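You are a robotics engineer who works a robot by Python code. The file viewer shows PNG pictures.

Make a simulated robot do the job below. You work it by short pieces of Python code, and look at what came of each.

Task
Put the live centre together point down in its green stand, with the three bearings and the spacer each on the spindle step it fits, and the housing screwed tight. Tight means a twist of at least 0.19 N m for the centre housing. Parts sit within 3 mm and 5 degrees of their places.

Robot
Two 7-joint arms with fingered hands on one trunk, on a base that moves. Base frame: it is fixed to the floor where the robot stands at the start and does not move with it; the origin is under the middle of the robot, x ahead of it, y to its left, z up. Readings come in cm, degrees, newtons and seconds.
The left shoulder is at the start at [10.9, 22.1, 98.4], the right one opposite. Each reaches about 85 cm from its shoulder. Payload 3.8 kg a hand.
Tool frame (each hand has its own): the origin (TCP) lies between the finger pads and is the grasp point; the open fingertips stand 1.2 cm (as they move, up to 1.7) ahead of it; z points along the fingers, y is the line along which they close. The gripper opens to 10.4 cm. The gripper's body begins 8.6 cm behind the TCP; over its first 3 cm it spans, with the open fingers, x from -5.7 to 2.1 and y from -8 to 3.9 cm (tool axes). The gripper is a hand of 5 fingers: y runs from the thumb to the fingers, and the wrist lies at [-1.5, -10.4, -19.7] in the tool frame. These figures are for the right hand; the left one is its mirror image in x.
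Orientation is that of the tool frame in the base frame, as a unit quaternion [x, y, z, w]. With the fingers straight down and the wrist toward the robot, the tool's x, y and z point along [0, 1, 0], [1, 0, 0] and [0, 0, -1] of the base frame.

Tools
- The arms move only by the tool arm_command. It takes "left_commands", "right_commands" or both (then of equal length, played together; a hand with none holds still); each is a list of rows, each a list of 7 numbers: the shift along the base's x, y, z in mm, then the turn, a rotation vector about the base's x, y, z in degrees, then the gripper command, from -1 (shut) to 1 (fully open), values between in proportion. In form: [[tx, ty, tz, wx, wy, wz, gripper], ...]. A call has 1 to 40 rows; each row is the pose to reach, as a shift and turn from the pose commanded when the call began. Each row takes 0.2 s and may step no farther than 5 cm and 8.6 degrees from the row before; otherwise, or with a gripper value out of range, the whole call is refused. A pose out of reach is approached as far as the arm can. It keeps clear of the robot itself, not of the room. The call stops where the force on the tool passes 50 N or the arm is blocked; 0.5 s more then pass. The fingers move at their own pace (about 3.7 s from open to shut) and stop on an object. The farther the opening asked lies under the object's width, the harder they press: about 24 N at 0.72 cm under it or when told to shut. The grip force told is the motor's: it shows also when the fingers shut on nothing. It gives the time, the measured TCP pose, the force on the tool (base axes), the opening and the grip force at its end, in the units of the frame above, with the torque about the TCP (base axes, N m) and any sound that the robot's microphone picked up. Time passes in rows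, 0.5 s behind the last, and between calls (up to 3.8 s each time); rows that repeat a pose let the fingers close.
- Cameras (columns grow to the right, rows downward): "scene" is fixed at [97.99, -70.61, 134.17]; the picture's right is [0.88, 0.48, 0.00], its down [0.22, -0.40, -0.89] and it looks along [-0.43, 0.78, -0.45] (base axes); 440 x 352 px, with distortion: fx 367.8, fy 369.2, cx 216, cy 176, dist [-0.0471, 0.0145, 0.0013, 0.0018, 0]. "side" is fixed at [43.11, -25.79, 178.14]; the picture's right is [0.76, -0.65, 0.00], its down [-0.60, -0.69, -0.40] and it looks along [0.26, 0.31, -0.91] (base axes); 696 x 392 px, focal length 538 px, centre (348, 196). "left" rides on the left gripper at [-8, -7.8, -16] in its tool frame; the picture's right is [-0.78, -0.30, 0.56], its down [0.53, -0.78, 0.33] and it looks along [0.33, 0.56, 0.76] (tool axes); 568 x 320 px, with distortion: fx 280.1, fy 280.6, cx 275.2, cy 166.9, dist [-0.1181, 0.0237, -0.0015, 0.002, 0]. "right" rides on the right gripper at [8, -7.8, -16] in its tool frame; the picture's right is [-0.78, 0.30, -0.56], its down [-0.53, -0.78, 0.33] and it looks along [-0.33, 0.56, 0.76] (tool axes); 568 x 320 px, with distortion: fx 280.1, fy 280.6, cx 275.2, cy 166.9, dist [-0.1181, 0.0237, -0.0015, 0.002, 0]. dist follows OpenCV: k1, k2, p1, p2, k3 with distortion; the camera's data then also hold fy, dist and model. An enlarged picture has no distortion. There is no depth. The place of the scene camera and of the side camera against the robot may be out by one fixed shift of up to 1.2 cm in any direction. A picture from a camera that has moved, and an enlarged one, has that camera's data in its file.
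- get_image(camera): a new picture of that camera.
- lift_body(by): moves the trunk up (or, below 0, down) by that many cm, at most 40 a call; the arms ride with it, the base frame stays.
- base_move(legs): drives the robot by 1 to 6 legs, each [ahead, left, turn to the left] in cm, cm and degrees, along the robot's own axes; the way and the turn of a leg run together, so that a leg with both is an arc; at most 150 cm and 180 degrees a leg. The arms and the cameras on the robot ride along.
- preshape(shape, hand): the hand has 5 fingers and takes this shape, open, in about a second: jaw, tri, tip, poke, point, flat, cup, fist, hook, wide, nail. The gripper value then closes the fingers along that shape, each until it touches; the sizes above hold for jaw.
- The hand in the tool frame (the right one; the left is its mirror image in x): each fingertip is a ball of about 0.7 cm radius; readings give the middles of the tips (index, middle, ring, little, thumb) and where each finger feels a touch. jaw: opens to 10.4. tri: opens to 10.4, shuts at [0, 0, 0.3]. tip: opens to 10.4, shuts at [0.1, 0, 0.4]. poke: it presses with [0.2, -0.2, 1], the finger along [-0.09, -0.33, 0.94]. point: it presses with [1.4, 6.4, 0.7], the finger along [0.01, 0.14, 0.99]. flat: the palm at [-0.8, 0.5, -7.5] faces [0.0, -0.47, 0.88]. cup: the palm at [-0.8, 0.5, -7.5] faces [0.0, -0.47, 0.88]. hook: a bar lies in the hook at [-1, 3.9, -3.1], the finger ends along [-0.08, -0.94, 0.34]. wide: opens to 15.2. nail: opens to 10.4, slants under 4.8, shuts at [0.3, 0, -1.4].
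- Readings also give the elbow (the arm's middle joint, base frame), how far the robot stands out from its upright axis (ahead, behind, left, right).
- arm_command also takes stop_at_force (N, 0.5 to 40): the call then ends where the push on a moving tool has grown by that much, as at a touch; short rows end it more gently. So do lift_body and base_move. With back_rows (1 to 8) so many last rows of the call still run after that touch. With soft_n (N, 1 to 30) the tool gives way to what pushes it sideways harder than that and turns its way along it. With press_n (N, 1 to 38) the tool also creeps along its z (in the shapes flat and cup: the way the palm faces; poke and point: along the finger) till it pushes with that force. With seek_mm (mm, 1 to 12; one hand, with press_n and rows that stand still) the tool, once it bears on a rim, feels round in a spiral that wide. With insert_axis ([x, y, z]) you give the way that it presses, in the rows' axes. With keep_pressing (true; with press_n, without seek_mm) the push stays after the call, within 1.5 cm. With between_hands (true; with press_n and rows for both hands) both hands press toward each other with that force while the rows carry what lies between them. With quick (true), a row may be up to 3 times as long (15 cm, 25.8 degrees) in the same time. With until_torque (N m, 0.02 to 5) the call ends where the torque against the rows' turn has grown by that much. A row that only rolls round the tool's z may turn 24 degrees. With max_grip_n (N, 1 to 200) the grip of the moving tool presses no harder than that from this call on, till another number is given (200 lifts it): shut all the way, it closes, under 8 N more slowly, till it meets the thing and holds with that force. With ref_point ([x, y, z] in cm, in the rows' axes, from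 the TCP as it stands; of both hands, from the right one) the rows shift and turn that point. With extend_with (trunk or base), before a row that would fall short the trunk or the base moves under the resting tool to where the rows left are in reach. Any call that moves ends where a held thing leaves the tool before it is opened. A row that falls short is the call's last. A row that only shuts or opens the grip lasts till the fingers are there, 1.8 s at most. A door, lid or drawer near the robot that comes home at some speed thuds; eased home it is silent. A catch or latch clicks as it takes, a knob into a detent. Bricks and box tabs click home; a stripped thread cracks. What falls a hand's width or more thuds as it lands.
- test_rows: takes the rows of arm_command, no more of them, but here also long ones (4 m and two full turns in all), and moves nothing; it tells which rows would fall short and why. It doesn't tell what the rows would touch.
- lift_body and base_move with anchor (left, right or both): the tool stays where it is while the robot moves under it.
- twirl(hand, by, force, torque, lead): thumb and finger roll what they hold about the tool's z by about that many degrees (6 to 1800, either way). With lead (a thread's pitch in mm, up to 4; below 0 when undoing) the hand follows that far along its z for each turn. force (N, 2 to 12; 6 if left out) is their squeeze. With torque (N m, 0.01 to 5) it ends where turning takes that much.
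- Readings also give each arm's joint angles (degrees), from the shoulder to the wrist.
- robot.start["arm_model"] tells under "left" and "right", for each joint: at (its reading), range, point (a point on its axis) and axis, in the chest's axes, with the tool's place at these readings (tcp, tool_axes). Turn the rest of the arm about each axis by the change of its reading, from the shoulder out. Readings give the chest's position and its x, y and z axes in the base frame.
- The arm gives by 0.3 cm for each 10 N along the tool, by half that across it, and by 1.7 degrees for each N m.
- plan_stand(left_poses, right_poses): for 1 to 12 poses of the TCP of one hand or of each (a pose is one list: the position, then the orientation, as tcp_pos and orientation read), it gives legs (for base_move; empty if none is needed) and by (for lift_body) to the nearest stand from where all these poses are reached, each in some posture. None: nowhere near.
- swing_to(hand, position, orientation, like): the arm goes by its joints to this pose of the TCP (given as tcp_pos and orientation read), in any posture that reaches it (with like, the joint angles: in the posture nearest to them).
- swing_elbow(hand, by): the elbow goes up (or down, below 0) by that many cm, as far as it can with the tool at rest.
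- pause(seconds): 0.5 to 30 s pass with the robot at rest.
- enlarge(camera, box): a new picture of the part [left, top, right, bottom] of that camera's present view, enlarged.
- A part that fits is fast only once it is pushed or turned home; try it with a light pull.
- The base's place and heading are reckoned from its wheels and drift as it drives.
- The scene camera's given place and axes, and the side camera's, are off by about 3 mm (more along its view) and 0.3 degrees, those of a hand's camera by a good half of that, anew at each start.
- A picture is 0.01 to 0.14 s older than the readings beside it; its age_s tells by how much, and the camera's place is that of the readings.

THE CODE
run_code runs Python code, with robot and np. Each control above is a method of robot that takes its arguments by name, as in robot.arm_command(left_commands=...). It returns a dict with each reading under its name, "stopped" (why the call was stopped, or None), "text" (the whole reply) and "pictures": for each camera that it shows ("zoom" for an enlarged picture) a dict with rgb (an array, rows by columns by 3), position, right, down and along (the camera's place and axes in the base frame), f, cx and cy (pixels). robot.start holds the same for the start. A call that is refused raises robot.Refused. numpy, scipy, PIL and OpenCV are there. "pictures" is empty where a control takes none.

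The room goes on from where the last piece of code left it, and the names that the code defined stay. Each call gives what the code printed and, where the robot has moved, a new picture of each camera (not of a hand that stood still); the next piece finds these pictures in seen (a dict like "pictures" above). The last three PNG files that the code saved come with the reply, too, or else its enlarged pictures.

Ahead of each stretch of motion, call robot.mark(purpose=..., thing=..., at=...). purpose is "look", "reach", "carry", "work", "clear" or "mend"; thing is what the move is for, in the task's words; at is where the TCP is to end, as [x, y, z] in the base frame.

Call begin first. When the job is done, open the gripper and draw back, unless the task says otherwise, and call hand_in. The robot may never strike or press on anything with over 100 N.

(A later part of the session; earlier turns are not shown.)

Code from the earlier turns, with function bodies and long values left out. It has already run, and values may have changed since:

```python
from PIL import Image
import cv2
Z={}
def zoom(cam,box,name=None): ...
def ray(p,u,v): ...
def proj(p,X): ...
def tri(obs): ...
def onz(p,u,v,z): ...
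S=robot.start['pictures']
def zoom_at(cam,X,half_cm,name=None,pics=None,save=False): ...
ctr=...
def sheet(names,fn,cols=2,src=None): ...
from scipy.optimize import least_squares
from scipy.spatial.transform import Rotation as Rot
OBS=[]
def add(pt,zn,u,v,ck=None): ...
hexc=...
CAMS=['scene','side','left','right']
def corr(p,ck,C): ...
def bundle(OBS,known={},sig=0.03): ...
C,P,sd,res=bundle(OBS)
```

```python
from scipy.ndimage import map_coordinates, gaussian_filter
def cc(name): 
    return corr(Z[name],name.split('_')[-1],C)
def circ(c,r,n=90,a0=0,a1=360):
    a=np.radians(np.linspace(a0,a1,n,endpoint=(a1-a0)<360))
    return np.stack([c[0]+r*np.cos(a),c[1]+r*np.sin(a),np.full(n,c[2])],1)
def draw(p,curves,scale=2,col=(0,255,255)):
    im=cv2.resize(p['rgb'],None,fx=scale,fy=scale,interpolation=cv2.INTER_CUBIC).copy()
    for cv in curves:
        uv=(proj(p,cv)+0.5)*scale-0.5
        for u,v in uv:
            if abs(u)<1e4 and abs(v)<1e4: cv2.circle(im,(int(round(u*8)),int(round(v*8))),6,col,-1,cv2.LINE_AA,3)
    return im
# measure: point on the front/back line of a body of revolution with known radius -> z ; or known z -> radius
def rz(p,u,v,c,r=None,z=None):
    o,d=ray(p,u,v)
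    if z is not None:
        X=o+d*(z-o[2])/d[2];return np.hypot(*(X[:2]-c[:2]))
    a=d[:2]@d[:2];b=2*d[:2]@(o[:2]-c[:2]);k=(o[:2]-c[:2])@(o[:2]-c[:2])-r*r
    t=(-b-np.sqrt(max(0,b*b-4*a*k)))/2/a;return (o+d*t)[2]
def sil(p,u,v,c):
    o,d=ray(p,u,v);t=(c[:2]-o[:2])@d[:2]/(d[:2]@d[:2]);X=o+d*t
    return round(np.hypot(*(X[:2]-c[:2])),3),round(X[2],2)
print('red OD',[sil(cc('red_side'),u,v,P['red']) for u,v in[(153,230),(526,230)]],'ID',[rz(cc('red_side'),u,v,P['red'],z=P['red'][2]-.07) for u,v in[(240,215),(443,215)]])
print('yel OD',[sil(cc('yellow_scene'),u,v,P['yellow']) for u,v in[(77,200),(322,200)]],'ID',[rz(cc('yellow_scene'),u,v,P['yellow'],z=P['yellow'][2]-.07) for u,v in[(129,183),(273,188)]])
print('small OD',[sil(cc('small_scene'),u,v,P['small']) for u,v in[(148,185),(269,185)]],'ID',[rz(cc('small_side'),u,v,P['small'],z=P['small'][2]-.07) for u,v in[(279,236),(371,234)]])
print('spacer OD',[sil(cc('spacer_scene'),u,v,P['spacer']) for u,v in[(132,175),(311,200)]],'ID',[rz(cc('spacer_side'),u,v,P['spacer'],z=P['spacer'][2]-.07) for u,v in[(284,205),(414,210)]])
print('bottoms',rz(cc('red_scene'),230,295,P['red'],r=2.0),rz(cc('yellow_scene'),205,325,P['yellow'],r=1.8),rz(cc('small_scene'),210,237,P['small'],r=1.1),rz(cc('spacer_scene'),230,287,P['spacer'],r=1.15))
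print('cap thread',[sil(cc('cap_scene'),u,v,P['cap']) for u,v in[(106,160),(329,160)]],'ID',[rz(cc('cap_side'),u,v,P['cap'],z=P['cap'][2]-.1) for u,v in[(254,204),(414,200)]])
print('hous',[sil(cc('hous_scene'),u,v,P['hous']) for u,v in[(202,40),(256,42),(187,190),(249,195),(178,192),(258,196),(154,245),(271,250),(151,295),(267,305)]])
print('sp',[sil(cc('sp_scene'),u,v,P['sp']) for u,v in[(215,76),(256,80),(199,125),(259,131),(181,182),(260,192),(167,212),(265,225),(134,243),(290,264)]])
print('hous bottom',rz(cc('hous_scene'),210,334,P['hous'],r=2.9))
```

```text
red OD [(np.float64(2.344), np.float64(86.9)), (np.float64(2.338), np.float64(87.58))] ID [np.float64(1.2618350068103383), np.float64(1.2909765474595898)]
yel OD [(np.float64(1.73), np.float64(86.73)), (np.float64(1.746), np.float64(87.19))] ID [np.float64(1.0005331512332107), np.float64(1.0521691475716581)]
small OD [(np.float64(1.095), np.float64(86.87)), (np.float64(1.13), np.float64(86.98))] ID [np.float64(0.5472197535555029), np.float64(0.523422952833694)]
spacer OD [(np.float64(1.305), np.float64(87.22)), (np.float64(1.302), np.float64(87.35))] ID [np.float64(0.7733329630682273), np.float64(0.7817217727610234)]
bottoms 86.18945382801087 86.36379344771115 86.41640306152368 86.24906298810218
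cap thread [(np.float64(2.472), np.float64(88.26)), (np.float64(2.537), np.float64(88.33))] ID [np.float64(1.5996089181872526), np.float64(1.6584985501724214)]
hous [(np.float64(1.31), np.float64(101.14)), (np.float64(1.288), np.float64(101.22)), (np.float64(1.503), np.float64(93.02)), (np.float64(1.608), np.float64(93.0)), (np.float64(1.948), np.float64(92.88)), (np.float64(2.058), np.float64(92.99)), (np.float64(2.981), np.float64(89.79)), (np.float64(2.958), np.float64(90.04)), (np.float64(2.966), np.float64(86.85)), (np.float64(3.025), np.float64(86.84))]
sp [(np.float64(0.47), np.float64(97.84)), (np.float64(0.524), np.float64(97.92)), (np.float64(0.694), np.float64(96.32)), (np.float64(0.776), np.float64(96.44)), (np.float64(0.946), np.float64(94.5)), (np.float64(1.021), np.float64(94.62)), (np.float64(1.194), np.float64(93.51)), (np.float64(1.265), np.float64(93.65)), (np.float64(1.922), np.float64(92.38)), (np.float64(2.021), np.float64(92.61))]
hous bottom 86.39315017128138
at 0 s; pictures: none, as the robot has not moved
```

```python
ZT=86.35
st=np.mean([P['hex%d'%i] for i in range(6)],0)
print('stand ang',[(round((np.degrees(np.arctan2(*(P['hex%d'%i]-st)[[1,0]])))%60,1)) for i in range(6)])
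for u,v in [(308,114),(397,124),(442,207),(395,281),(303,269),(261,187)]:
    X=onz(cc('stand_side'),u,v,st[2])-st;print('pocket',np.hypot(*X[:2]).round(3),(np.degrees(np.arctan2(X[1],X[0]))%60).round(1))
for n,l,z in [('cap_side',[(267,352),(419,345),(491,221),(188,233),(412,101)],87.4),('cap_side',[(269,368),(419,362)],86.4),('cap_scene',[(134,288),(274,297),(353,241),(80,225)],86.4),('cap_left',[(254,283),(374,240),(389,124)],86.4)]:
  for u,v in l:
    X=onz(cc(n),u,v,z)-P['cap'];print(n,z,np.hypot(*X[:2]).round(3),(np.degrees(np.arctan2(X[1],X[0]))%60).round(1))
print('edge',[onz(corr(S['side'],'side',C),u,v,ZT).round(1) for u,v in[(170,200),(340,328),(300,8),(640,227)]])
def ori(yaw): return (Rot.from_euler('z',yaw,degrees=True)*Rot.from_quat([0.70710678,0.70710678,0,0]))
def pose(p,yaw): return list(map(float,p))+list(map(float,ori(yaw).as_quat()))
poses=[pose([59.5,5.6,88.5],30),pose([70,-22.9,93],0),pose([87.2,-13.1,96],10),pose([84.6,14.3,87.5],30),pose([81.4,-26.2,87.5],0),pose([86.7,4.4,87.7],20),pose([62.1,14.6,87.5],40),pose([70.4,13.8,99],40),pose([70,-22.9,114],0),pose([70,-22.9,105],60),pose([70,-22.9,105],-40)]
r=robot.plan_stand(right_poses=poses);print(r['text'])
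r=robot.plan_stand(right_poses=[poses[i] for i in(1,2,4)],left_poses=[pose([84.6,14.3,87.5],0),pose([86.7,4.4,87.7],-10),pose([70,-22.9,100],-40)]);print(r['text'])
```

```text
stand ang [np.float64(10.9), np.float64(12.1), np.float64(11.9), np.float64(11.5), np.float64(11.7), np.float64(12.2)]
pocket 3.168 13.4
pocket 3.109 13.7
pocket 3.123 12.0
pocket 3.182 12.0
pocket 3.155 12.3
pocket 3.152 13.6
cap_side 87.4 3.041 22.7
cap_side 87.4 3.105 23.3
cap_side 87.4 3.159 21.5
cap_side 87.4 3.096 21.7
cap_side 87.4 3.154 21.8
cap_side 86.4 3.068 21.9
cap_side 86.4 3.093 22.1
cap_scene 86.4 3.131 22.6
cap_scene 86.4 3.175 21.8
cap_scene 86.4 3.134 21.1
cap_scene 86.4 3.082 22.9
cap_left 86.4 3.046 21.3
cap_left 86.4 3.018 21.4
cap_left 86.4 3.073 23.3
edge [array([44.8, 26.5, 86.4]), array([ 53.5, -12.1,  86.4]), array([92.1, 46.8, 86.4]), array([106.7, -34.1,  86.4])]
legs: [[22.5, 0.0, 0.0]]
by: 0.0
legs: [[22.5, -7.5, 0.0]]
by: 0.0
at 0 s; pictures: scene, side
```

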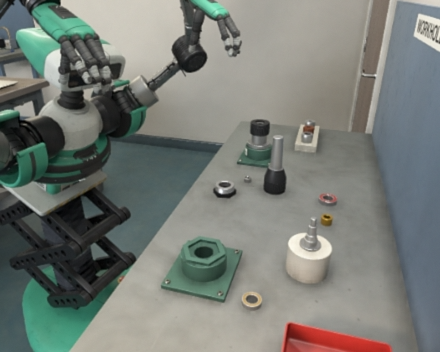

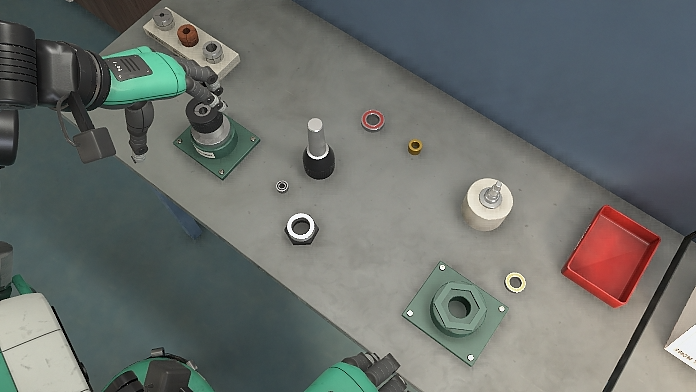

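```python
sc=corr(S['scene'],'scene',C)
for nm,u,v,y in [('knee',130,213,0),('knee2',135,260,0),('chest',110,150,0),('head',125,65,0),('knee',130,213,10),('knee2',135,260,10)]:
    o,d=ray(sc,u,v);print(nm,(o+d*(y-o[1])/d[1]).round(1))
print('base',[onz(sc,u,v,20).round(0) for u,v in [(22,300),(35,335),(65,351)]])
AM=robot.start['arm_model']
def fk(side,q,chest=None):
    m=AM[side];R=np.eye(3);t=np.zeros(3);pts=[]
    for i in range(7):
        a=np.array(m['axis'][i]);p=np.array(m['point'][i])
        pts.append(R@p+t)
        Ri=Rot.from_rotvec(a/np.linalg.norm(a)*np.radians(q[i]-m['at'][i])).as_matrix()
        t=R@(p-Ri@p)+t;R=R@Ri
    tcp=R@np.array(m['tcp'])+t;Rt=R@np.array(m['tool_axes']).T
    cp,cR=chest
    return cp+cR@tcp,cR@Rt,np.array([cp+cR@p for p in pts])
chest0=(np.array(robot.start['chest position']),np.array(robot.start['chest axes']).T)
print(fk('right',robot.start['right_joint angles'],chest0))
def ik(side,p,Rm,chest,q0=None,w=0.02):
    rg=np.array(AM[side]['range']);mid=rg.mean(1);hw=(rg[:,1]-rg[:,0])/2
    q0=np.clip(np.array(q0 if q0 is not None else AM[side]['at']),rg[:,0]+.5,rg[:,1]-.5)
    def f(q):
        t,R,_=fk(side,q,chest)
        return np.concatenate([t-p,Rot.from_matrix(R@Rm.T).as_rotvec()*30,w*10*((q-mid)/hw)**3])
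    s=least_squares(f,q0,bounds=(rg[:,0],rg[:,1]))
    return s.x,np.linalg.norm(s.fun[:6]),fk(side,s.x,chest)[2]
for dx,dy in[(22,0),(25,0)]:
  ch=(chest0[0]+[dx,dy,0],chest0[1]);print(dx,dy)
  for ps in poses:
    q,e,pts=ik('right',np.array(ps[:3]),Rot.from_quat(ps[3:]).as_matrix(),ch)
    print(ps[:3],q.round(0),round(e,2),'elbow',pts[3].round(0),'wrist',pts[5].round(0))
```

```text
knee [30.2  0.  74.2]
knee2 [29.7  0.  55.9]
chest [25.4  0.  93.9]
head [ 34.5   0.  118.3]
knee [20.4 10.  65.6]
knee2 [19.9 10.  44.7]
base [array([-27., -11.,  20.]), array([ -7., -20.,  20.]), array([  9., -19.,  20.])]
(array([ 44.44990928, -22.22021931, 119.24703221]), array([[ 6.24049088e-04,  9.99991602e-01, -1.02637088e-03],
       [ 9.99999807e-01, -6.17650697e-04,  4.98036490e-05],
       [ 8.40661297e-05, -1.02640146e-03, -9.99991786e-01]]), array([[ 10.847898  , -15.24      ,  98.366306  ],
       [ 10.847898  , -22.14      ,  98.366306  ],
       [ 14.71298265, -28.8990291 , 102.36799173],
       [ 24.56321872, -42.88659447, 113.93510232],
       [ 28.50996105, -38.22909556, 122.96651267],
       [ 34.01705705, -23.71370183, 138.98624893],
       [ 37.32776495, -23.7158609 , 134.58951911]]))
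22 0
[59.5, 5.6, 88.5] [ 131.   28.  -85.  134. -103.   80.  -99.] 0.0 elbow [ 58. -33. 108.] wrist [ 51.  -1. 108.]
[70.0, -22.9, 93.0] [ 119.   76.  -70.  133. -100.   89. -124.] 0.0 elbow [ 42. -50. 101.] wrist [ 60. -24. 113.]
[87.2, -13.1, 96.0] [ 128.   41.  -85.   90. -101.   78. -139.] 0.0 elbow [ 56. -39. 106.] wrist [ 77. -16. 116.]
[84.6, 14.3, 87.5] [ 123.    5.  -91.   73. -102.   65. -137.] 0.0 elbow [ 62. -22. 105.] wrist [ 76.   8. 107.]
[81.4, -26.2, 87.5] [ 115.   68.  -80.  112. -109.   76. -135.] 0.0 elbow [ 46. -48. 100.] wrist [ 71. -28. 107.]
[86.7, 4.4, 87.7] [ 123.   19.  -92.   83. -105.   68. -131.] 0.0 elbow [ 61. -29. 105.] wrist [ 77.  -1. 107.]
[62.1, 14.6, 87.5] [ 129.   13.  -87.  117. -106.   73. -110.] 0.0 elbow [ 60. -26. 108.] wrist [ 55.   7. 107.]
[70.4, 13.8, 99.0] [ 133.   13.  -79.   95.  -93.   78. -132.] 0.0 elbow [ 59. -26. 110.] wrist [ 63.   6. 119.]
[70.0, -22.9, 114.0] [ 149.   55.  -73.  100.  -85.  108. -134.] 0.0 elbow [ 47. -45. 111.] wrist [ 60. -24. 134.]
[70.0, -22.9, 105.0] [  96.   45.  -17.  109.  -81.  115. -172.] 5.15 elbow [ 54. -42.  96.] wrist [ 63. -30. 125.]
[70.0, -22.9, 105.0] [156.  54. -92. 114. -90. 115. -89.] 0.0 elbow [ 47. -44. 112.] wrist [ 61. -17. 125.]
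25 0
[59.5, 5.6, 88.5] [ 133.   26.  -83.  138. -101.   82.  -94.] 0.0 elbow [ 61. -32. 109.] wrist [ 51.  -1. 108.]
[70.0, -22.9, 93.0] [ 117.   80.  -64.  138.  -97.   91. -123.] 0.0 elbow [ 43. -50. 101.] wrist [ 60. -24. 113.]
[87.2, -13.1, 96.0] [ 128.   45.  -83.   98. -101.   80. -136.] 0.0 elbow [ 57. -41. 106.] wrist [ 77. -16. 116.]
[84.6, 14.3, 87.5] [ 124.    7.  -91.   81. -104.   66. -131.] 0.0 elbow [ 64. -23. 105.] wrist [ 76.   8. 107.]
[81.4, -26.2, 87.5] [ 113.   73.  -77.  119. -109.   77. -133.] 0.0 elbow [ 47. -49.  99.] wrist [ 71. -28. 107.]
[86.7, 4.4, 87.7] [ 124.   22.  -91.   91. -107.   70. -126.] 0.0 elbow [ 63. -30. 105.] wrist [ 77.  -1. 107.]
[62.1, 14.6, 87.5] [ 130.   12.  -87.  121. -105.   75. -105.] 0.0 elbow [ 63. -25. 108.] wrist [ 55.   7. 107.]
[70.4, 13.8, 99.0] [ 134.   13.  -78.  101.  -93.   79. -128.] 0.0 elbow [ 62. -26. 111.] wrist [ 63.   6. 119.]
[70.0, -22.9, 114.0] [ 150.   58.  -70.  105.  -82.  111. -131.] 0.0 elbow [ 49. -45. 111.] wrist [ 60. -24. 134.]
[70.0, -22.9, 105.0] [  94.   48.  -15.  112.  -77.  115. -172.] 3.56 elbow [ 56. -43.  96.] wrist [ 64. -31. 125.]
[70.0, -22.9, 105.0] [162.  57. -96. 119. -85. 115. -87.] 0.0 elbow [ 48. -45. 113.] wrist [ 61. -17. 125.]
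at 0 s; pictures: none, as the robot has not moved
```

```python
a=zoom('scene',[0,100,220,352]);b=zoom('right',[0,130,330,320]);c=zoom('side',[0,200,420,392]);d=zoom('scene',[20,0,140,100])
sheet([a['rgb'],b['rgb'],c['rgb'],d['rgb']],'a.png')
print([onz(S['right'],u,v,z).round(0) for u,v in [(0,292),(55,318)] for z in (20,30)])
print([onz(S['right'],u,v,0).round(0) for u,v in [(186,245),(215,250)]])
print(tri([(corr(S['side'],'side',C),155,352),(sc,150,80)]))
```

```text
[array([23.,  6., 20.]), array([24.,  4., 30.]), array([ 22., -12.,  20.]), array([ 24., -12.,  30.])]
[array([ 67., -45.,   0.]), array([ 72., -59.,   0.])]
(array([ 36.31282228,  -0.94608006, 114.34508791]), array([4.98, 4.98]))
at 0 s; pictures: a.png
```

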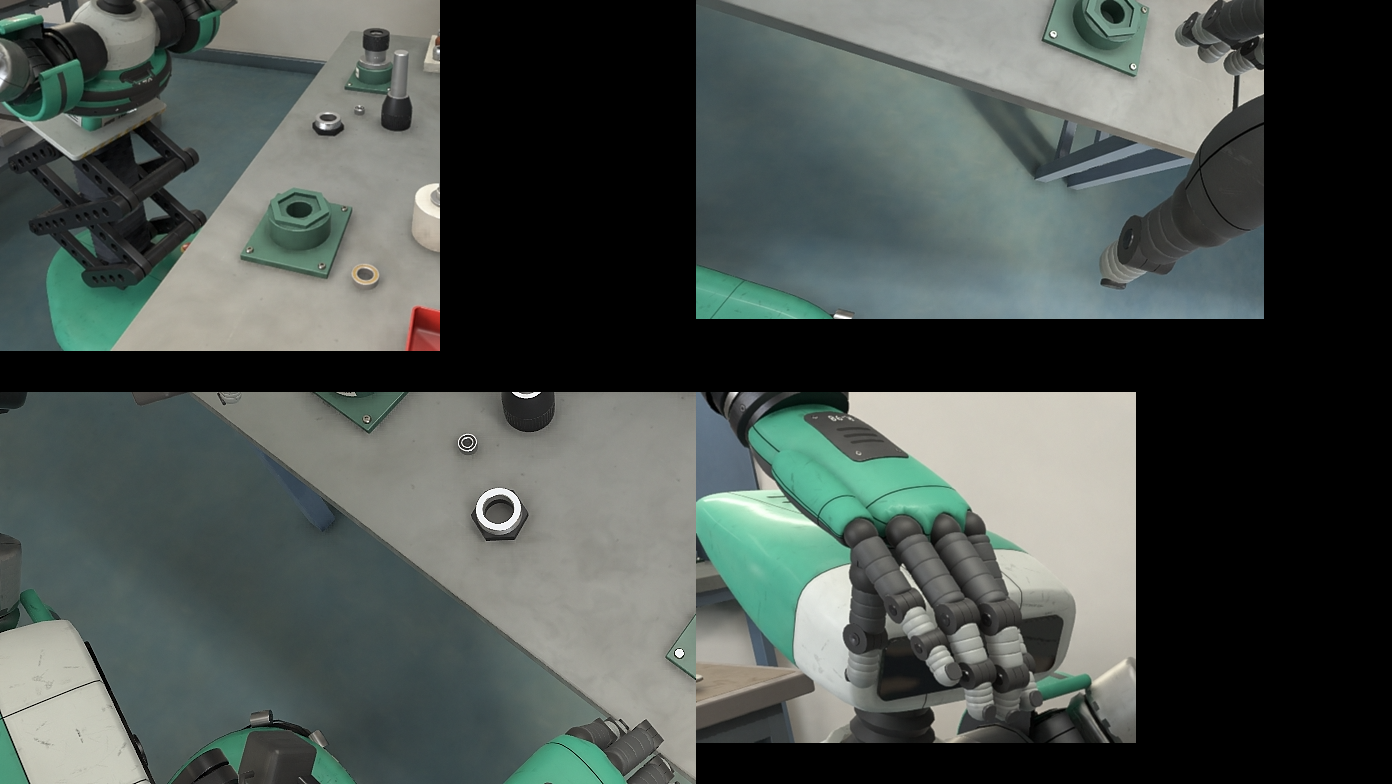

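```python
for dx,dy,dz in[(19,0,12),(19,0,20)]:
  ch=(chest0[0]+[dx,dy,dz],chest0[1]);print(dx,dy,dz)
  for ps in poses[:9]:
    q,e,pts=ik('right',np.array(ps[:3]),Rot.from_quat(ps[3:]).as_matrix(),ch)
    print(ps[:3],q.round(0),round(e,2),'elbow',pts[3].round(0),'wrist',pts[5].round(0))
  for sg in(1,-1):
    q=None
    for yaw in range(0,sg*130,sg*20):
      q,e,pts=ik('right',np.array([70,-22.9,105.5]),ori(yaw).as_matrix(),ch,q)
      print('  yaw',yaw,q.round(0),round(e,2),pts[3].round(0))
```

```text
19 0 12
[59.5, 5.6, 88.5] [ 119.   27. -101.  133. -126.   73.  -95.] 0.0 elbow [ 57. -33. 114.] wrist [ 51.  -1. 108.]
[70.0, -22.9, 93.0] [ 102.   77.  -77.  134. -119.   75. -121.] 0.0 elbow [ 39. -50. 110.] wrist [ 60. -24. 113.]
[87.2, -13.1, 96.0] [ 118.   41.  -91.   90. -109.   65. -136.] 0.0 elbow [ 54. -39. 113.] wrist [ 77. -16. 116.]
[84.6, 14.3, 87.5] [ 112.    2.  -98.   66. -110.   54. -137.] 0.0 elbow [ 59. -20. 111.] wrist [ 76.   8. 107.]
[81.4, -26.2, 87.5] [ 104.   65.  -87.  107. -121.   61. -130.] 0.0 elbow [ 45. -47. 109.] wrist [ 71. -28. 107.]
[86.7, 4.4, 87.7] [ 113.   16.  -99.   77. -113.   56. -129.] 0.0 elbow [ 59. -27. 111.] wrist [ 77.  -1. 107.]
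[62.1, 14.6, 87.5] [ 117.   12. -100.  115. -124.   65. -106.] 0.0 elbow [ 59. -25. 113.] wrist [ 55.   7. 107.]
[70.4, 13.8, 99.0] [ 124.   14.  -90.  100. -104.   66. -129.] 0.0 elbow [ 58. -27. 117.] wrist [ 63.   6. 119.]
[70.0, -22.9, 114.0] [ 133.   65.  -73.  116.  -93.   96. -130.] 0.0 elbow [ 43. -47. 117.] wrist [ 60. -24. 134.]
  yaw 0 [ 121.   72.  -73.  127. -101.   88. -126.] 0.0 [ 41. -49. 113.]
  yaw 20 [ 113.   75.  -65.  123.  -92.   80. -150.] 0.0 [ 40. -50. 112.]
  yaw 40 [  81.   65.  -29.  119.  -90.   89. -172.] 0.82 [ 43. -48. 106.]
  yaw 60 [  80.   52.  -21.  120.  -90.  103. -172.] 8.49 [ 48. -44. 103.]
  yaw 80 [  80.   39.  -14.  120.  -83.  115. -172.] 15.09 [ 51. -40. 101.]
  yaw 100 [  83.   36.  -15.  122.  -72.  115. -172.] 21.3 [ 52. -39. 102.]
  yaw 120 [  84.   31.  -14.  123.  -59.  115. -172.] 27.08 [ 54. -36. 102.]
  yaw 0 [ 121.   72.  -73.  127. -101.   88. -126.] 0.0 [ 41. -49. 113.]
  yaw -20 [ 131.   66.  -84.  126. -105.   98. -104.] 0.0 [ 43. -48. 116.]
  yaw -40 [ 141.   59.  -95.  123. -102.  106.  -83.] 0.0 [ 45. -46. 119.]
  yaw -60 [ 149.   50. -106.  117.  -95.  111.  -63.] 0.0 [ 47. -43. 123.]
  yaw -80 [ 154.   42. -114.  109.  -84.  114.  -46.] 0.0 [ 48. -40. 125.]
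  yaw -100 [ 157.   35. -123.  101.  -72.  115.  -31.] 0.0 [ 48. -37. 128.]
  yaw -120 [ 159.   28. -131.   92.  -59.  115.  -18.] 0.0 [ 49. -34. 129.]
19 0 20
[59.5, 5.6, 88.5] [ 109.   25. -109.  130. -142.   71.  -92.] 0.0 elbow [ 57. -32. 117.] wrist [ 51.  -1. 108.]
[70.0, -22.9, 93.0] [  89.   77.  -79.  133. -133.   67. -116.] 0.0 elbow [ 39. -50. 115.] wrist [ 60. -24. 113.]
[87.2, -13.1, 96.0] [ 111.   42.  -95.   91. -116.   58. -132.] 0.0 elbow [ 54. -39. 118.] wrist [ 77. -16. 116.]
[84.6, 14.3, 87.5] [ 104.   -0. -102.   61. -116.   47. -135.] 0.0 elbow [ 59. -19. 115.] wrist [ 76.   8. 107.]
[81.4, -26.2, 87.5] [  95.   63.  -90.  104. -130.   53. -125.] 0.0 elbow [ 45. -47. 114.] wrist [ 71. -28. 107.]
[86.7, 4.4, 87.7] [ 106.   14. -103.   73. -120.   50. -126.] 0.0 elbow [ 59. -26. 116.] wrist [ 77.  -1. 107.]
[62.1, 14.6, 87.5] [ 107.   11. -106.  111. -136.   62. -104.] 0.0 elbow [ 59. -25. 116.] wrist [ 55.   7. 107.]
[70.4, 13.8, 99.0] [ 118.   14.  -97.  102. -114.   60. -123.] 0.0 elbow [ 59. -27. 122.] wrist [ 63.   6. 119.]
[70.0, -22.9, 114.0] [ 122.   72.  -73.  126. -101.   89. -127.] 0.0 elbow [ 41. -49. 122.] wrist [ 60. -24. 134.]
  yaw 0 [ 109.   76.  -75.  132. -112.   80. -123.] 0.0 [ 40. -50. 119.]
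  yaw 20 [ 102.   80.  -68.  129. -101.   69. -149.] 0.0 [ 38. -50. 118.]
  yaw 40 [  94.   79.  -60.  125.  -90.   67. -172.] 1.34 [ 38. -50. 117.]
  yaw 60 [ 114.   74.  -80.  129.  -90.   66. -172.] 9.26 [ 40. -49. 119.]
  yaw 80 [ 169.   59. -147.  136.  -93.   36. -172.] 16.68 [ 40. -46. 131.]
  yaw 100 [ 165.   49. -147.  138. -104.   27. -172.] 22.96 [ 44. -43. 134.]
  yaw 120 [ 164.   37. -147.  140. -113.   20. -172.] 28.35 [ 46. -38. 137.]
  yaw 0 [ 109.   76.  -75.  132. -112.   80. -123.] 0.0 [ 40. -50. 119.]
  yaw -20 [ 120.   70.  -87.  132. -116.   92.  -99.] 0.0 [ 43. -48. 121.]
  yaw -40 [ 131.   61.  -99.  129. -112.  101.  -77.] 0.0 [ 46. -46. 124.]
  yaw -60 [ 140.   52. -109.  123. -103.  106.  -57.] 0.0 [ 48. -43. 127.]
  yaw -80 [ 145.   44. -117.  115.  -91.  109.  -39.] 0.0 [ 49. -40. 130.]
  yaw -100 [ 147.   38. -121.  106.  -79.  111.  -24.] 0.0 [ 51. -38. 132.]
  yaw -120 [ 146.   34. -124.   97.  -68.  113.   -9.] 0.0 [ 52. -36. 132.]
at 0 s; pictures: none, as the robot has not moved
```

```python
robot.mark(purpose="reach",thing="hex cap of the live centre",at=[64.5,-22.2,133.1])
r=robot.lift_body(by=14);print(r['stopped'])
r=robot.base_move(legs=[[20,0,0]]);print(r['text'])
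LAST=r
```

```text
None
clock: 4.8
left_tcp_pos: [70.42, 14.85, 134.57]
left_orientation: [0.706, 0.708, 0.001, 0.002]
left_wrist_force: [0.2, -0.4, 0.7]
left_ft_torque: [0.0, -0.01, 0.02]
left_finger_gap: 10.37
left_gripper_force: 0.1
left_shape: jaw
left_fingertips: [[-0.61, 5.78, 0.29], [1.19, 5.84, 0.38], [2.81, 6.04, -0.02], [4.2, 5.74, -1.98], [0.03, -5.9, 0.2]]
left_joint angles: [125.5, 27.5, -56.2, 74.2, 72.4, -115.2, 40.1]
left_elbow: [48.14, 33.68, 128.9]
right_tcp_pos: [64.47, -22.15, 133.29]
right_orientation: [0.706, 0.709, 0.002, -0.001]
right_wrist_force: [0.2, -0.1, -0.2]
right_ft_torque: [-0.02, 0.0, -0.03]
right_finger_gap: 10.36
right_gripper_force: 0.3
right_shape: jaw
right_fingertips: [[0.6, 5.86, 0.31], [-1.08, 5.91, 0.36], [-2.76, 5.88, -0.02], [-4.29, 5.7, -1.87], [0.11, -5.92, 0.18]]
right_joint angles: [129.1, 46.4, -60.5, 90.5, -94.1, 115.1, -137.8]
right_elbow: [43.16, -41.65, 127.62]
trunk travel left (down, up): [-22.7, 23.0]
robot x, y, heading: [19.95, -0.24, 0.1]
stands out: [58.0, 34.6, 41.4, 49.3]
chest position: [21.01, -0.14, 115.34]
chest axes: [[0.9905, 0.0029, -0.1378], [-0.0029, 1.0, 0.0], [0.1378, 0.0004, 0.9905]]
at 5 s; pictures: scene, right, left, side
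```

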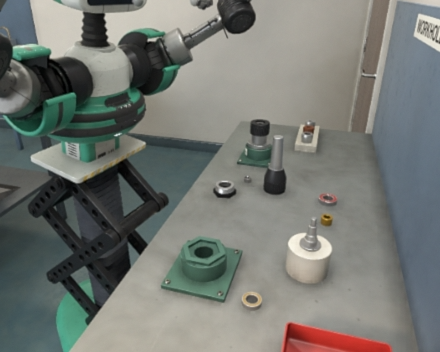

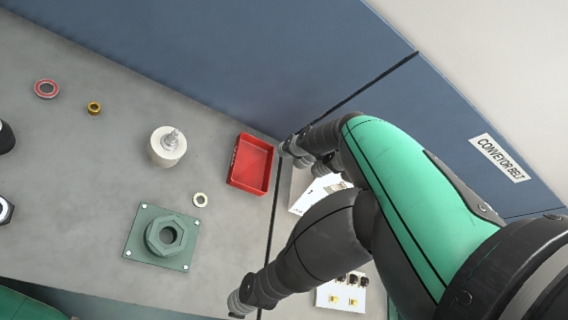

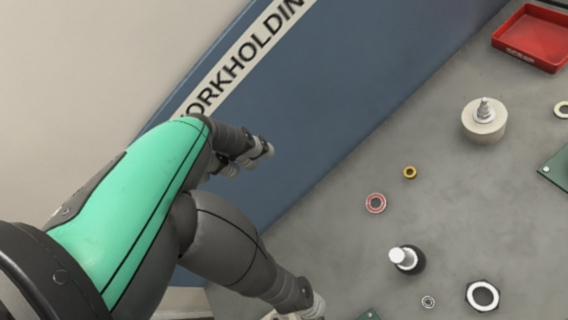

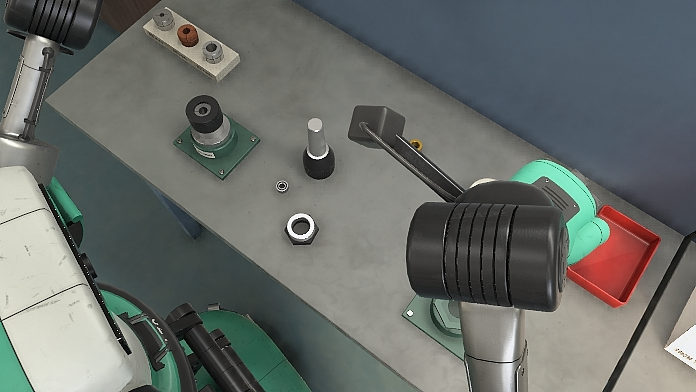

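```python
def chest_of(r): return (np.array(r['chest position']),np.array(r['chest axes']).T)
ch=chest_of(LAST)
for ps in poses[:9]:
    q,e,pts=ik('right',np.array(ps[:3]),Rot.from_quat(ps[3:]).as_matrix(),ch)
    print(ps[:3],q.round(0),round(e,2),'elbow',pts[3].round(0),'wrist',pts[5].round(0),np.linalg.norm(pts[5]-pts[1]).round(1))
S2=dict(seen)
names=[]
for k,h in [('red',3),('spacer',3),('yellow',3),('sp',3),('cap',4),('small',3),('hous',3)]:
    for c in ('left','right'):
        uv=proj(S2[c],P[k])[0]
        if 8<uv[0]<560 and 8<uv[1]<312:
            zoom_at(c,P[k],h,k+'_2_'+c,pics=S2);names.append(k+'_2_'+c)
zoom_at('right',st,6,'stand_2_right',pics=S2);names.append('stand_2_right')
print(names)
RAD={'red':2.08,'spacer':0.87,'yellow':1.55,'sp':0.4,'cap':2.42,'small':0.98,'hous':1.2}
ims=[]
for n in names:
    k=n.split('_')[0]
    ims.append(draw(cc(n),[circ(P[k],RAD[k],40),[P[k]]] if k!='stand' else [[P['hex%d'%i] for i in range(6)]],1))
sheet(ims,'a.png',3)
```

```text
[59.5, 5.6, 88.5] [ 101.   27. -105.  124. -132.   66. -101.] 0.0 elbow [ 52. -33. 116.] wrist [ 51.  -1. 108.] 34.4
[70.0, -22.9, 93.0] [  91.   71.  -86.  124. -125.   68. -121.] 0.0 elbow [ 37. -49. 113.] wrist [ 60. -24. 113.] 34.7
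[87.2, -13.1, 96.0] [ 103.   34.  -97.   76. -107.   57. -141.] 0.0 elbow [ 51. -36. 117.] wrist [ 77. -16. 116.] 52.5
[84.6, 14.3, 87.5] [  93.   -8.  -97.   43. -105.   48. -152.] 0.0 elbow [ 53. -15. 112.] wrist [ 76.   8. 107.] 59.9
[81.4, -26.2, 87.5] [  92.   57.  -94.   93. -121.   53. -132.] 0.0 elbow [ 43. -45. 113.] wrist [ 71. -28. 107.] 46.9
[86.7, 4.4, 87.7] [  96.    8. -100.   58. -110.   49. -140.] 0.0 elbow [ 54. -23. 113.] wrist [ 77.  -1. 107.] 57.2
[62.1, 14.6, 87.5] [ 100.   12. -104.  105. -127.   57. -112.] 0.0 elbow [ 54. -25. 115.] wrist [ 55.   7. 107.] 42.4
[70.4, 13.8, 99.0] [ 110.   12.  -96.   91. -104.   58. -134.] 0.0 elbow [ 54. -25. 120.] wrist [ 63.   6. 119.] 47.8
[70.0, -22.9, 114.0] [ 121.   64.  -84.  113.  -98.   87. -131.] 0.0 elbow [ 39. -47. 121.] wrist [ 60. -24. 134.] 39.4
['red_2_left', 'red_2_right', 'spacer_2_left', 'spacer_2_right', 'yellow_2_right', 'sp_2_left', 'sp_2_right', 'cap_2_left', 'small_2_left', 'hous_2_left', 'stand_2_right']
at 5 s; pictures: a.png
```

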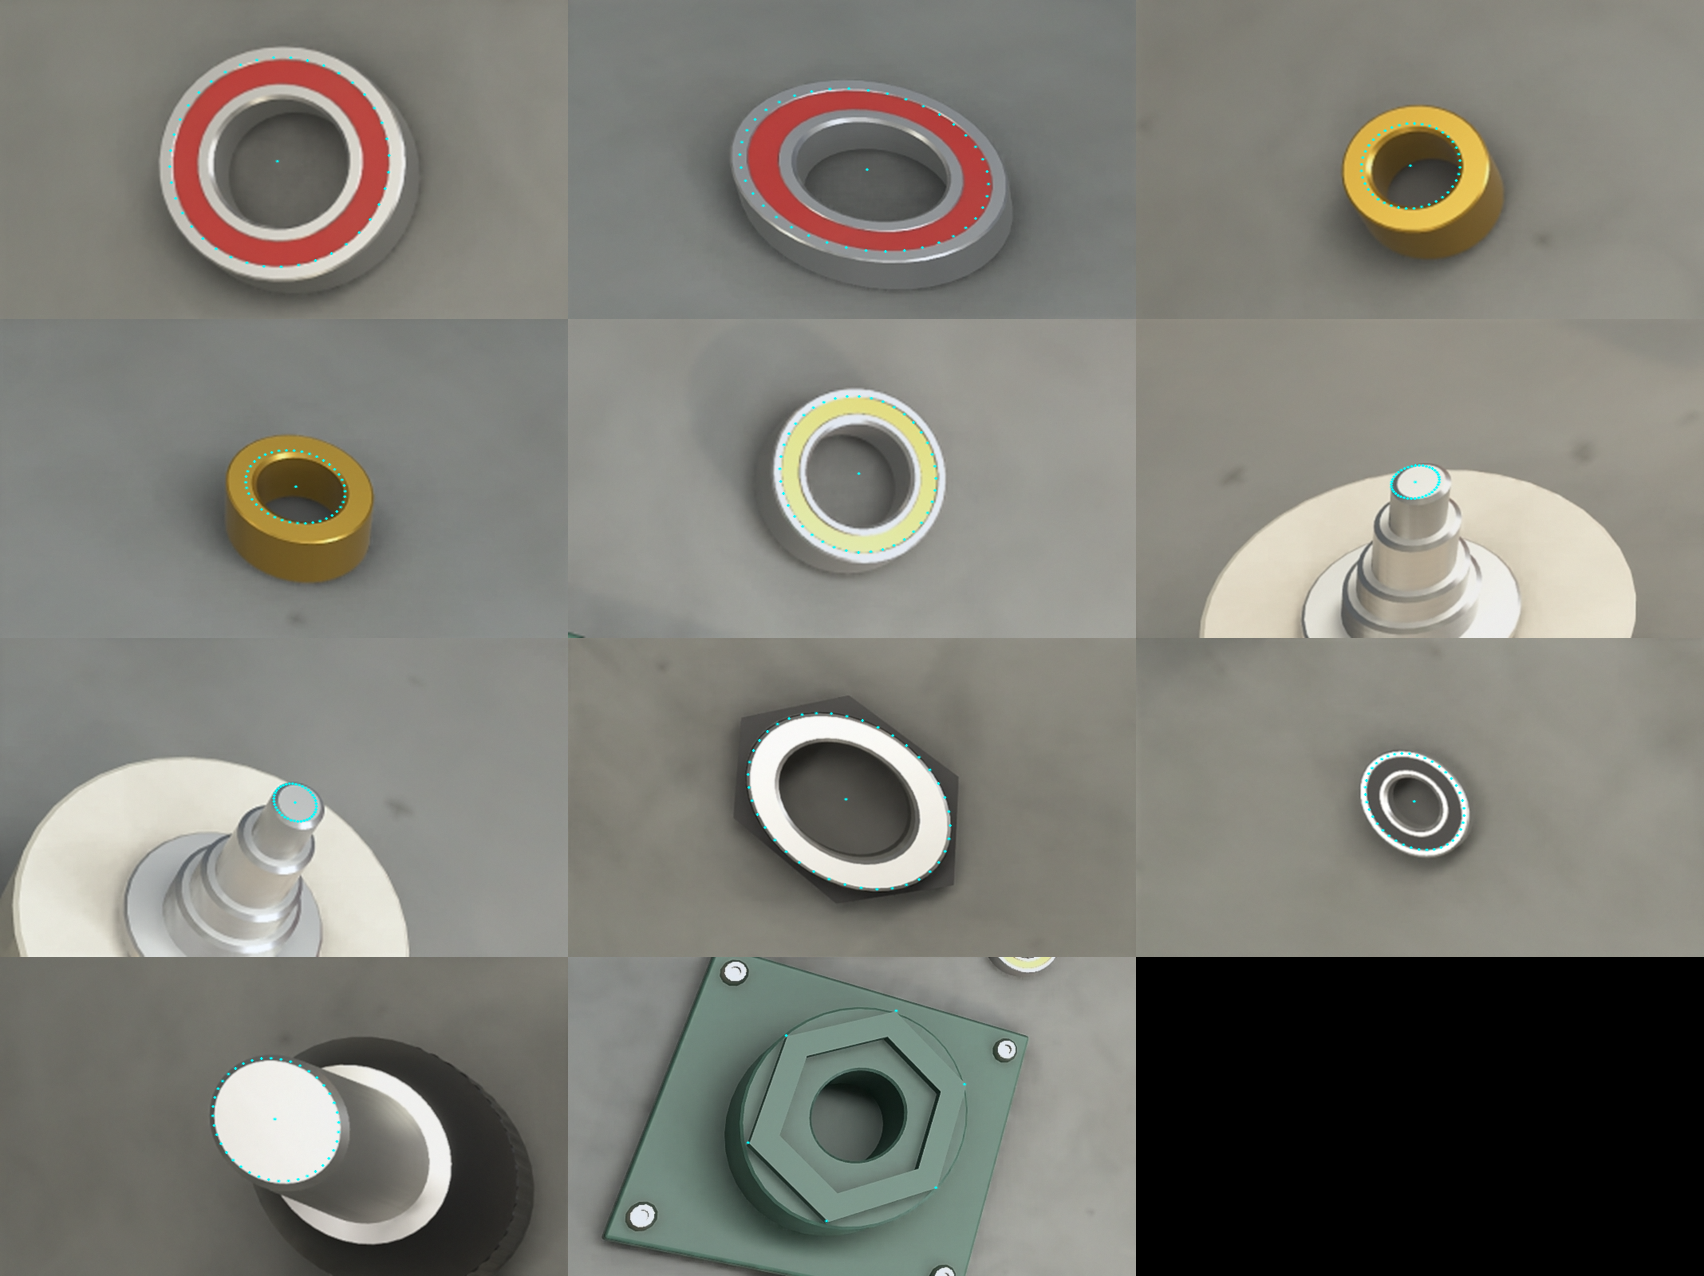

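```python
for k,n,u,v in [('red','red_2_left',281.5,162.5),('red','red_2_right',303,170.5),('spacer','spacer_2_left',281,168),('spacer','spacer_2_right',300,169),('yellow','yellow_2_right',291.5,156),('sp','sp_2_left',284,162),('sp','sp_2_right',299,164),('cap','cap_2_left',280.5,163),('small','small_2_left',278,165),('hous','hous_2_left',277,164)]: add(k,n,u,v)
for u,v in [(896,1012),(965,1085),(936,1188),(827,1221),(749,1143),(787,1036)]:
    u-=568;v-=957;X=onz(cc('stand_2_right'),u,v,st[2])-st
    add('hex%d'%(int(round((np.degrees(np.arctan2(X[1],X[0]))-12)/60))%6),'stand_2_right',u,v)
C,P,sd,res=bundle(OBS)
st=np.mean([P['hex%d'%i] for i in range(6)],0)
for k in P: print(k,P[k].round(2),sd[k].round(2))
from scipy.interpolate import BSpline
def G(gap): return float(np.clip(gap/5.2-1,-1,1))
def cur(): return np.array(LAST['right_tcp_pos'],float),Rot.from_quat(LAST['right_orientation'])
GRIP=1.0
def rows_to(way,R1,g1=None,vmax=3.5,wmax=7.0,blend=4.0,nmin=2,gfrac=(0,0.7),rfrac=(0,1),start=None):
    p0,R0=start or cur()
    if not isinstance(R1,Rot): R1=R0 if R1 is None else ori(R1)
    W=[p0]+[np.array(w,float) for w in way]
    pts=[W[0]]
    for i in range(1,len(W)-1):
        a,b,c=W[i-1],W[i],W[i+1]
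        la,lc=np.linalg.norm(a-b),np.linalg.norm(c-b)
        A=b+(a-b)/la*min(blend,la*(0.7 if i==1 else .5));B=b+(c-b)/lc*min(blend,lc*(0.7 if i==len(W)-2 else .5))
        for t in np.linspace(0,1,15): pts.append((1-t)**2*A+2*t*(1-t)*b+t*t*B)
    pts.append(W[-1]);pts=np.array(pts)
    s=np.r_[0,np.cumsum(np.linalg.norm(np.diff(pts,axis=0),axis=1))];L=max(s[-1],1e-6)
    rv=(R1*R0.inv()).as_rotvec(degrees=True)
    n=int(max(nmin,np.ceil(1.35*L/vmax),np.ceil(1.35*np.linalg.norm(rv)/wmax/(rfrac[1]-rfrac[0]))))
    tt=np.linspace(0,1,201);v=np.minimum(1,np.minimum(tt,1-tt)/0.25);u=np.cumsum(v);u/=u[-1]
    g1=GRIP if g1 is None else g1
    rows=[]
    for i in range(1,n+1):
        f=np.interp(i/n,tt,u);p=np.array([np.interp(f*L,s,pts[:,k]) for k in range(3)])
        fr=np.clip((f-rfrac[0])/(rfrac[1]-rfrac[0]),0,1);fg=np.clip((i/n-gfrac[0])/(gfrac[1]-gfrac[0]),0,1)
        rows.append([float(x) for x in list((p-p0)*10)+list(rv*fr)+[GRIP+(g1-GRIP)*fg]])
    return rows
def show(r=None,full=False):
    r=r or LAST
    if full: print('\n'.join(l for l in r['text'].split('\n') if not l.startswith(('left_','chest','stands','robot x','trunk'))));return
    R=Rot.from_quat(r['right_orientation'])
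    print('t',r['clock'],'tcp',r['right_tcp_pos'],'rpy',(R*ori(0).inv()).as_euler('ZYX',degrees=True).round(1),'F',r['right_wrist_force'],'T',r['right_ft_torque'],'gap',r['right_finger_gap'],'grip',r['right_gripper_force'],'stop',r['stopped'])
def cmd(rows,**kw):
    global LAST,GRIP
    LAST=robot.arm_command(right_commands=rows,**kw);GRIP=rows[-1][6];return LAST
robot.mark(purpose="reach",thing="hex cap of the live centre",at=[float(P['cap'][0]),float(P['cap'][1]),88.6])
LAST=robot.preshape(shape='tri',hand='right');show(full=True)
tgt=np.r_[P['cap'][:2],93.5]
rows=rows_to([tgt+[0,0,8],tgt],30,G(7.2),vmax=4.5,blend=6)
t=robot.test_rows(right_commands=rows);print(t['text'])
```

```text
cap [59.55  5.66 89.02] [0.12 0.11 0.13]
hex0 [ 74.14 -22.08  91.4 ] [0.12 0.11 0.13]
hex1 [ 71.29 -18.85  91.43] [0.12 0.11 0.12]
hex2 [ 67.16 -19.72  91.41] [0.12 0.11 0.12]
hex3 [ 65.83 -23.72  91.4 ] [0.12 0.11 0.12]
hex4 [ 68.64 -26.91  91.37] [0.12 0.11 0.13]
hex5 [ 72.8  -26.01  91.35] [0.12 0.11 0.13]
hous [ 70.42  13.74 101.54] [0.12 0.11 0.13]
red [84.62 14.23 87.64] [0.13 0.12 0.13]
small [62.2  14.63 87.62] [0.12 0.11 0.13]
sp [ 87.21 -13.15  98.15] [0.12 0.11 0.12]
spacer [86.68  4.41 88.23] [0.13 0.12 0.13]
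yellow [ 81.4  -26.17  87.3 ] [0.12 0.12 0.13]
clock: 5.7
right_tcp_pos: [64.67, -22.1, 133.17]
right_orientation: [0.706, 0.709, 0.001, -0.002]
right_wrist_force: [0.1, -0.5, -0.8]
right_ft_torque: [0.05, 0.0, 0.02]
right_finger_gap: 10.24
right_gripper_force: 0.0
right_shape: tri
right_fingertips: [[0.78, 5.77, 0.34], [-0.91, 5.87, 0.42], [-2.51, -0.74, -4.87], [-3.69, -0.92, -5.55], [0.11, -5.92, 0.18]]
right_joint angles: [129.1, 46.4, -60.6, 90.5, -94.1, 115.1, -137.8]
right_elbow: [43.16, -41.65, 127.62]
every row is in reach
right fingertips at the last pose, as now bent (base frame): [[64.1, 9.2, 93.3], [65.0, 7.8, 93.2], [60.1, 3.1, 98.6], [60.5, 2.0, 99.2], [54.4, 2.7, 93.4]]
at 6 s; pictures: scene, side
```

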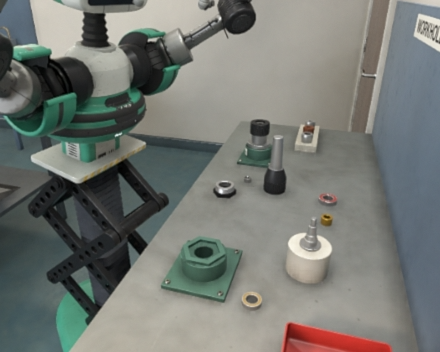

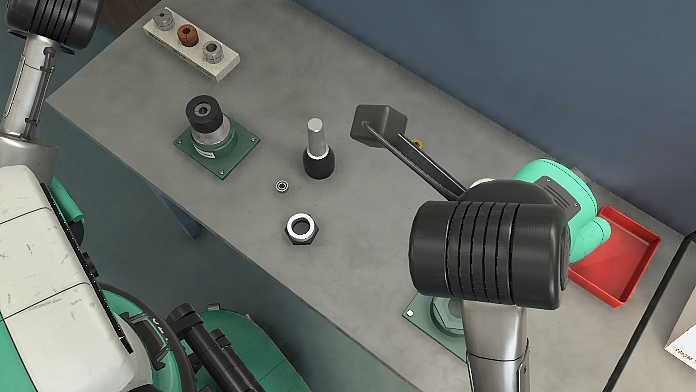

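```python
cmd(rows);show(full=True)
def pic(cam): return robot.get_image(camera=cam)['pictures'][cam]
def look(cam,X,h,name):
    p=pic(cam);Xc=np.array(X,float)
    pc=corr(p,cam,C)
    zoom_at(cam,Xc,h,name+'_'+cam,pics={cam:pc})
    return cc(name+'_'+cam)
def hexpts(c,r,ang,z,n=8):
    V=[np.array([c[0]+r*np.cos(np.radians(ang+60*i)),c[1]+r*np.sin(np.radians(ang+60*i)),z]) for i in range(7)]
    return np.array([V[i]+(V[i+1]-V[i])*t for i in range(6) for t in np.linspace(0,1,n,endpoint=False)])
a=look('right',P['cap']-[0,0,1],3.5,'cap_3')
Image.fromarray(draw(a,[circ(P['cap'],2.38,60),circ(P['cap'],1.75,60),hexpts(P['cap'],3.1,22,P['cap'][2]-1.55),hexpts(P['cap'],3.1,22,P['cap'][2]-2.55)],2)).save('a.png')
```

```text
clock: 9.1
right_tcp_pos: [59.39, 5.77, 93.48]
right_orientation: [0.502, 0.865, 0.001, 0.001]
right_wrist_force: [-0.7, 1.0, -1.2]
right_ft_torque: [0.01, 0.0, 0.04]
right_finger_gap: 7.29
right_gripper_force: 0.1
right_shape: tri
right_fingertips: [[0.86, 4.28, 0.4], [-0.93, 4.3, 0.4], [-2.45, -0.68, -5.51], [-3.49, -0.83, -6.19], [-0.04, -4.37, 0.28]]
right_joint angles: [101.6, 28.8, -96.2, 125.9, -125.8, 72.1, -105.2]
right_elbow: [52.28, -33.46, 116.14]
right joints allow a turn about the tool's z of: [350.0, -40.0]
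at 9 s; pictures: scene, right, side, a.png
```

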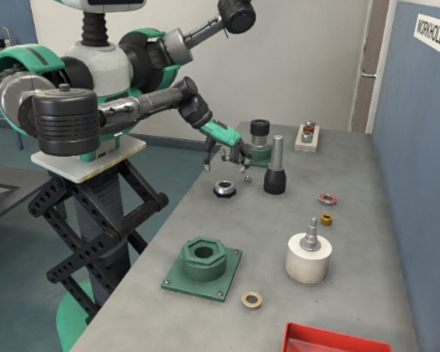

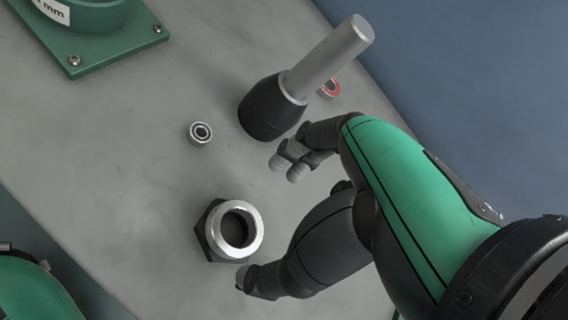

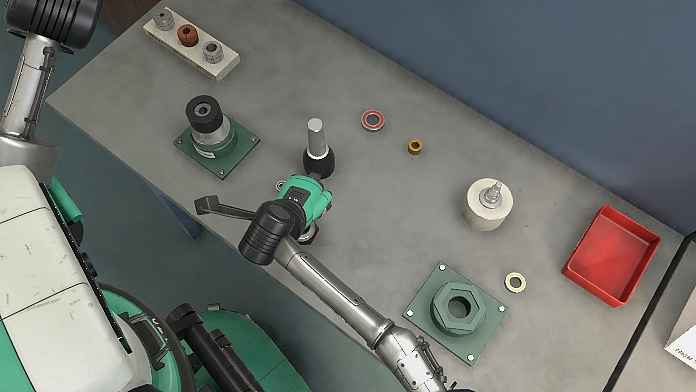

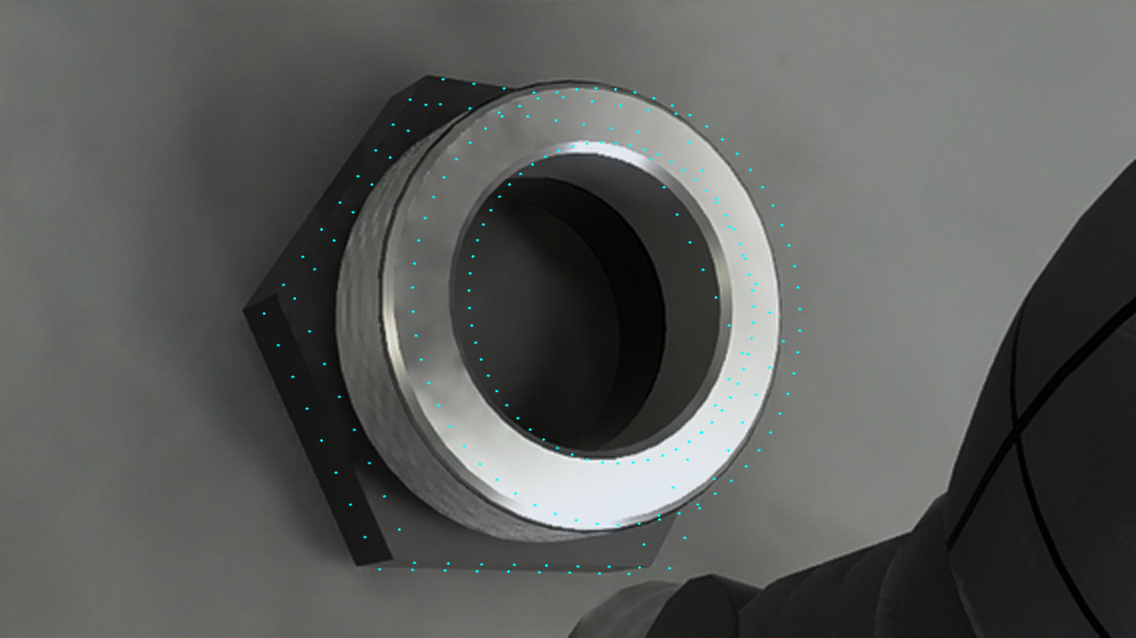

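```python
from scipy.optimize import minimize
def edge_score_fn(p,sig=1.2):
    im=p['rgb'].astype(float)
    gx=np.stack([gaussian_filter(im[...,k],sig,order=(0,1)) for k in range(3)]);gy=np.stack([gaussian_filter(im[...,k],sig,order=(1,0)) for k in range(3)])
    def sc(uv,n):
        a=np.array([map_coordinates(gx[k],[uv[:,1],uv[:,0]],order=1)*n[:,0]+map_coordinates(gy[k],[uv[:,1],uv[:,0]],order=1)*n[:,1] for k in range(3)])
        return np.sqrt(np.sqrt((a**2).sum(0)))
    return sc
def curve_uvn(p,cvs):
    U=[];N=[]
    for cv in cvs:
        uv=proj(p,cv);t=np.gradient(uv,axis=0);t/=np.linalg.norm(t,axis=1)[:,None]+1e-9
        U.append(uv);N.append(np.stack([-t[:,1],t[:,0]],1))
    return np.concatenate(U),np.concatenate(N)
def fit_circ(p,c,radii,rng=0.45,free_scale=True):
    # concentric circles on the top face; returns pixel of centre, scale, 3D point on that height
    c=np.array(c,float);sc=edge_score_fn(p,2.0);px=p['f']/np.dot(c-p['position'],p['along'])
    uv,n=curve_uvn(p,[circ(c,r,72) for r in radii]);w=int(rng*px);best=(-1,0,0)
    for du in range(-w,w+1,2):
        for dv in range(-w,w+1,2):
            s=sc(uv+[du,dv],n).mean()
            if s>best[0]: best=(s,du,dv)
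    u0=proj(p,c)[0]+best[1:];c1=onz(p,*u0,c[2]);sc=edge_score_fn(p,1.3)
    def f(x):
        uv,n=curve_uvn(p,[circ(c1+[x[0],x[1],0],r*(1+x[2]*free_scale),120) for r in radii]);return -sc(uv,n).mean()
    s=minimize(f,[0,0,0],method='Nelder-Mead',options={'initial_simplex':[[0,0,0],[.02,0,0],[0,.02,0],[0,0,.015]],'xatol':1e-4})
    c2=c1+[s.x[0],s.x[1],0];return proj(p,c2)[0],1+s.x[2]*free_scale,c2
RADII={'red':[2.04,1.52],'spacer':[0.88,1.25],'yellow':[1.53,1.18],'sp':[0.4],'cap':[2.4,1.74],'small':[0.96,0.66],'hous':[1.18]}
ims=[];new=[]
for k,h in[('cap',3.5),('small',2),('hous',2)]:
    p=look('right',P[k],h,k+'_3');uv,s,c2=fit_circ(p,P[k],RADII[k]);print(k,uv.round(1),round(s,3),(c2-P[k]).round(2))
    ims.append(draw(p,[circ(c2,r*s,40) for r in RADII[k]],1));new.append((k,k+'_3_right',*uv))
p=look('scene',[59.5,5.7,94],7,'h3')
p0,R0=cur();tips=[p0+R0.apply(t) for t in LAST['right_fingertips']]
ims.append(draw(p,[tips],1))
sheet(ims,'a.png')
```

```text
cap [277.1 156. ] 0.982 [-0.2   0.15  0.  ]
small [266.6 160.2] 0.988 [-0.25  0.11  0.  ]
hous [267.3 159.3] 1.003 [-0.36  0.09  0.  ]
at 9 s; pictures: a.png
```

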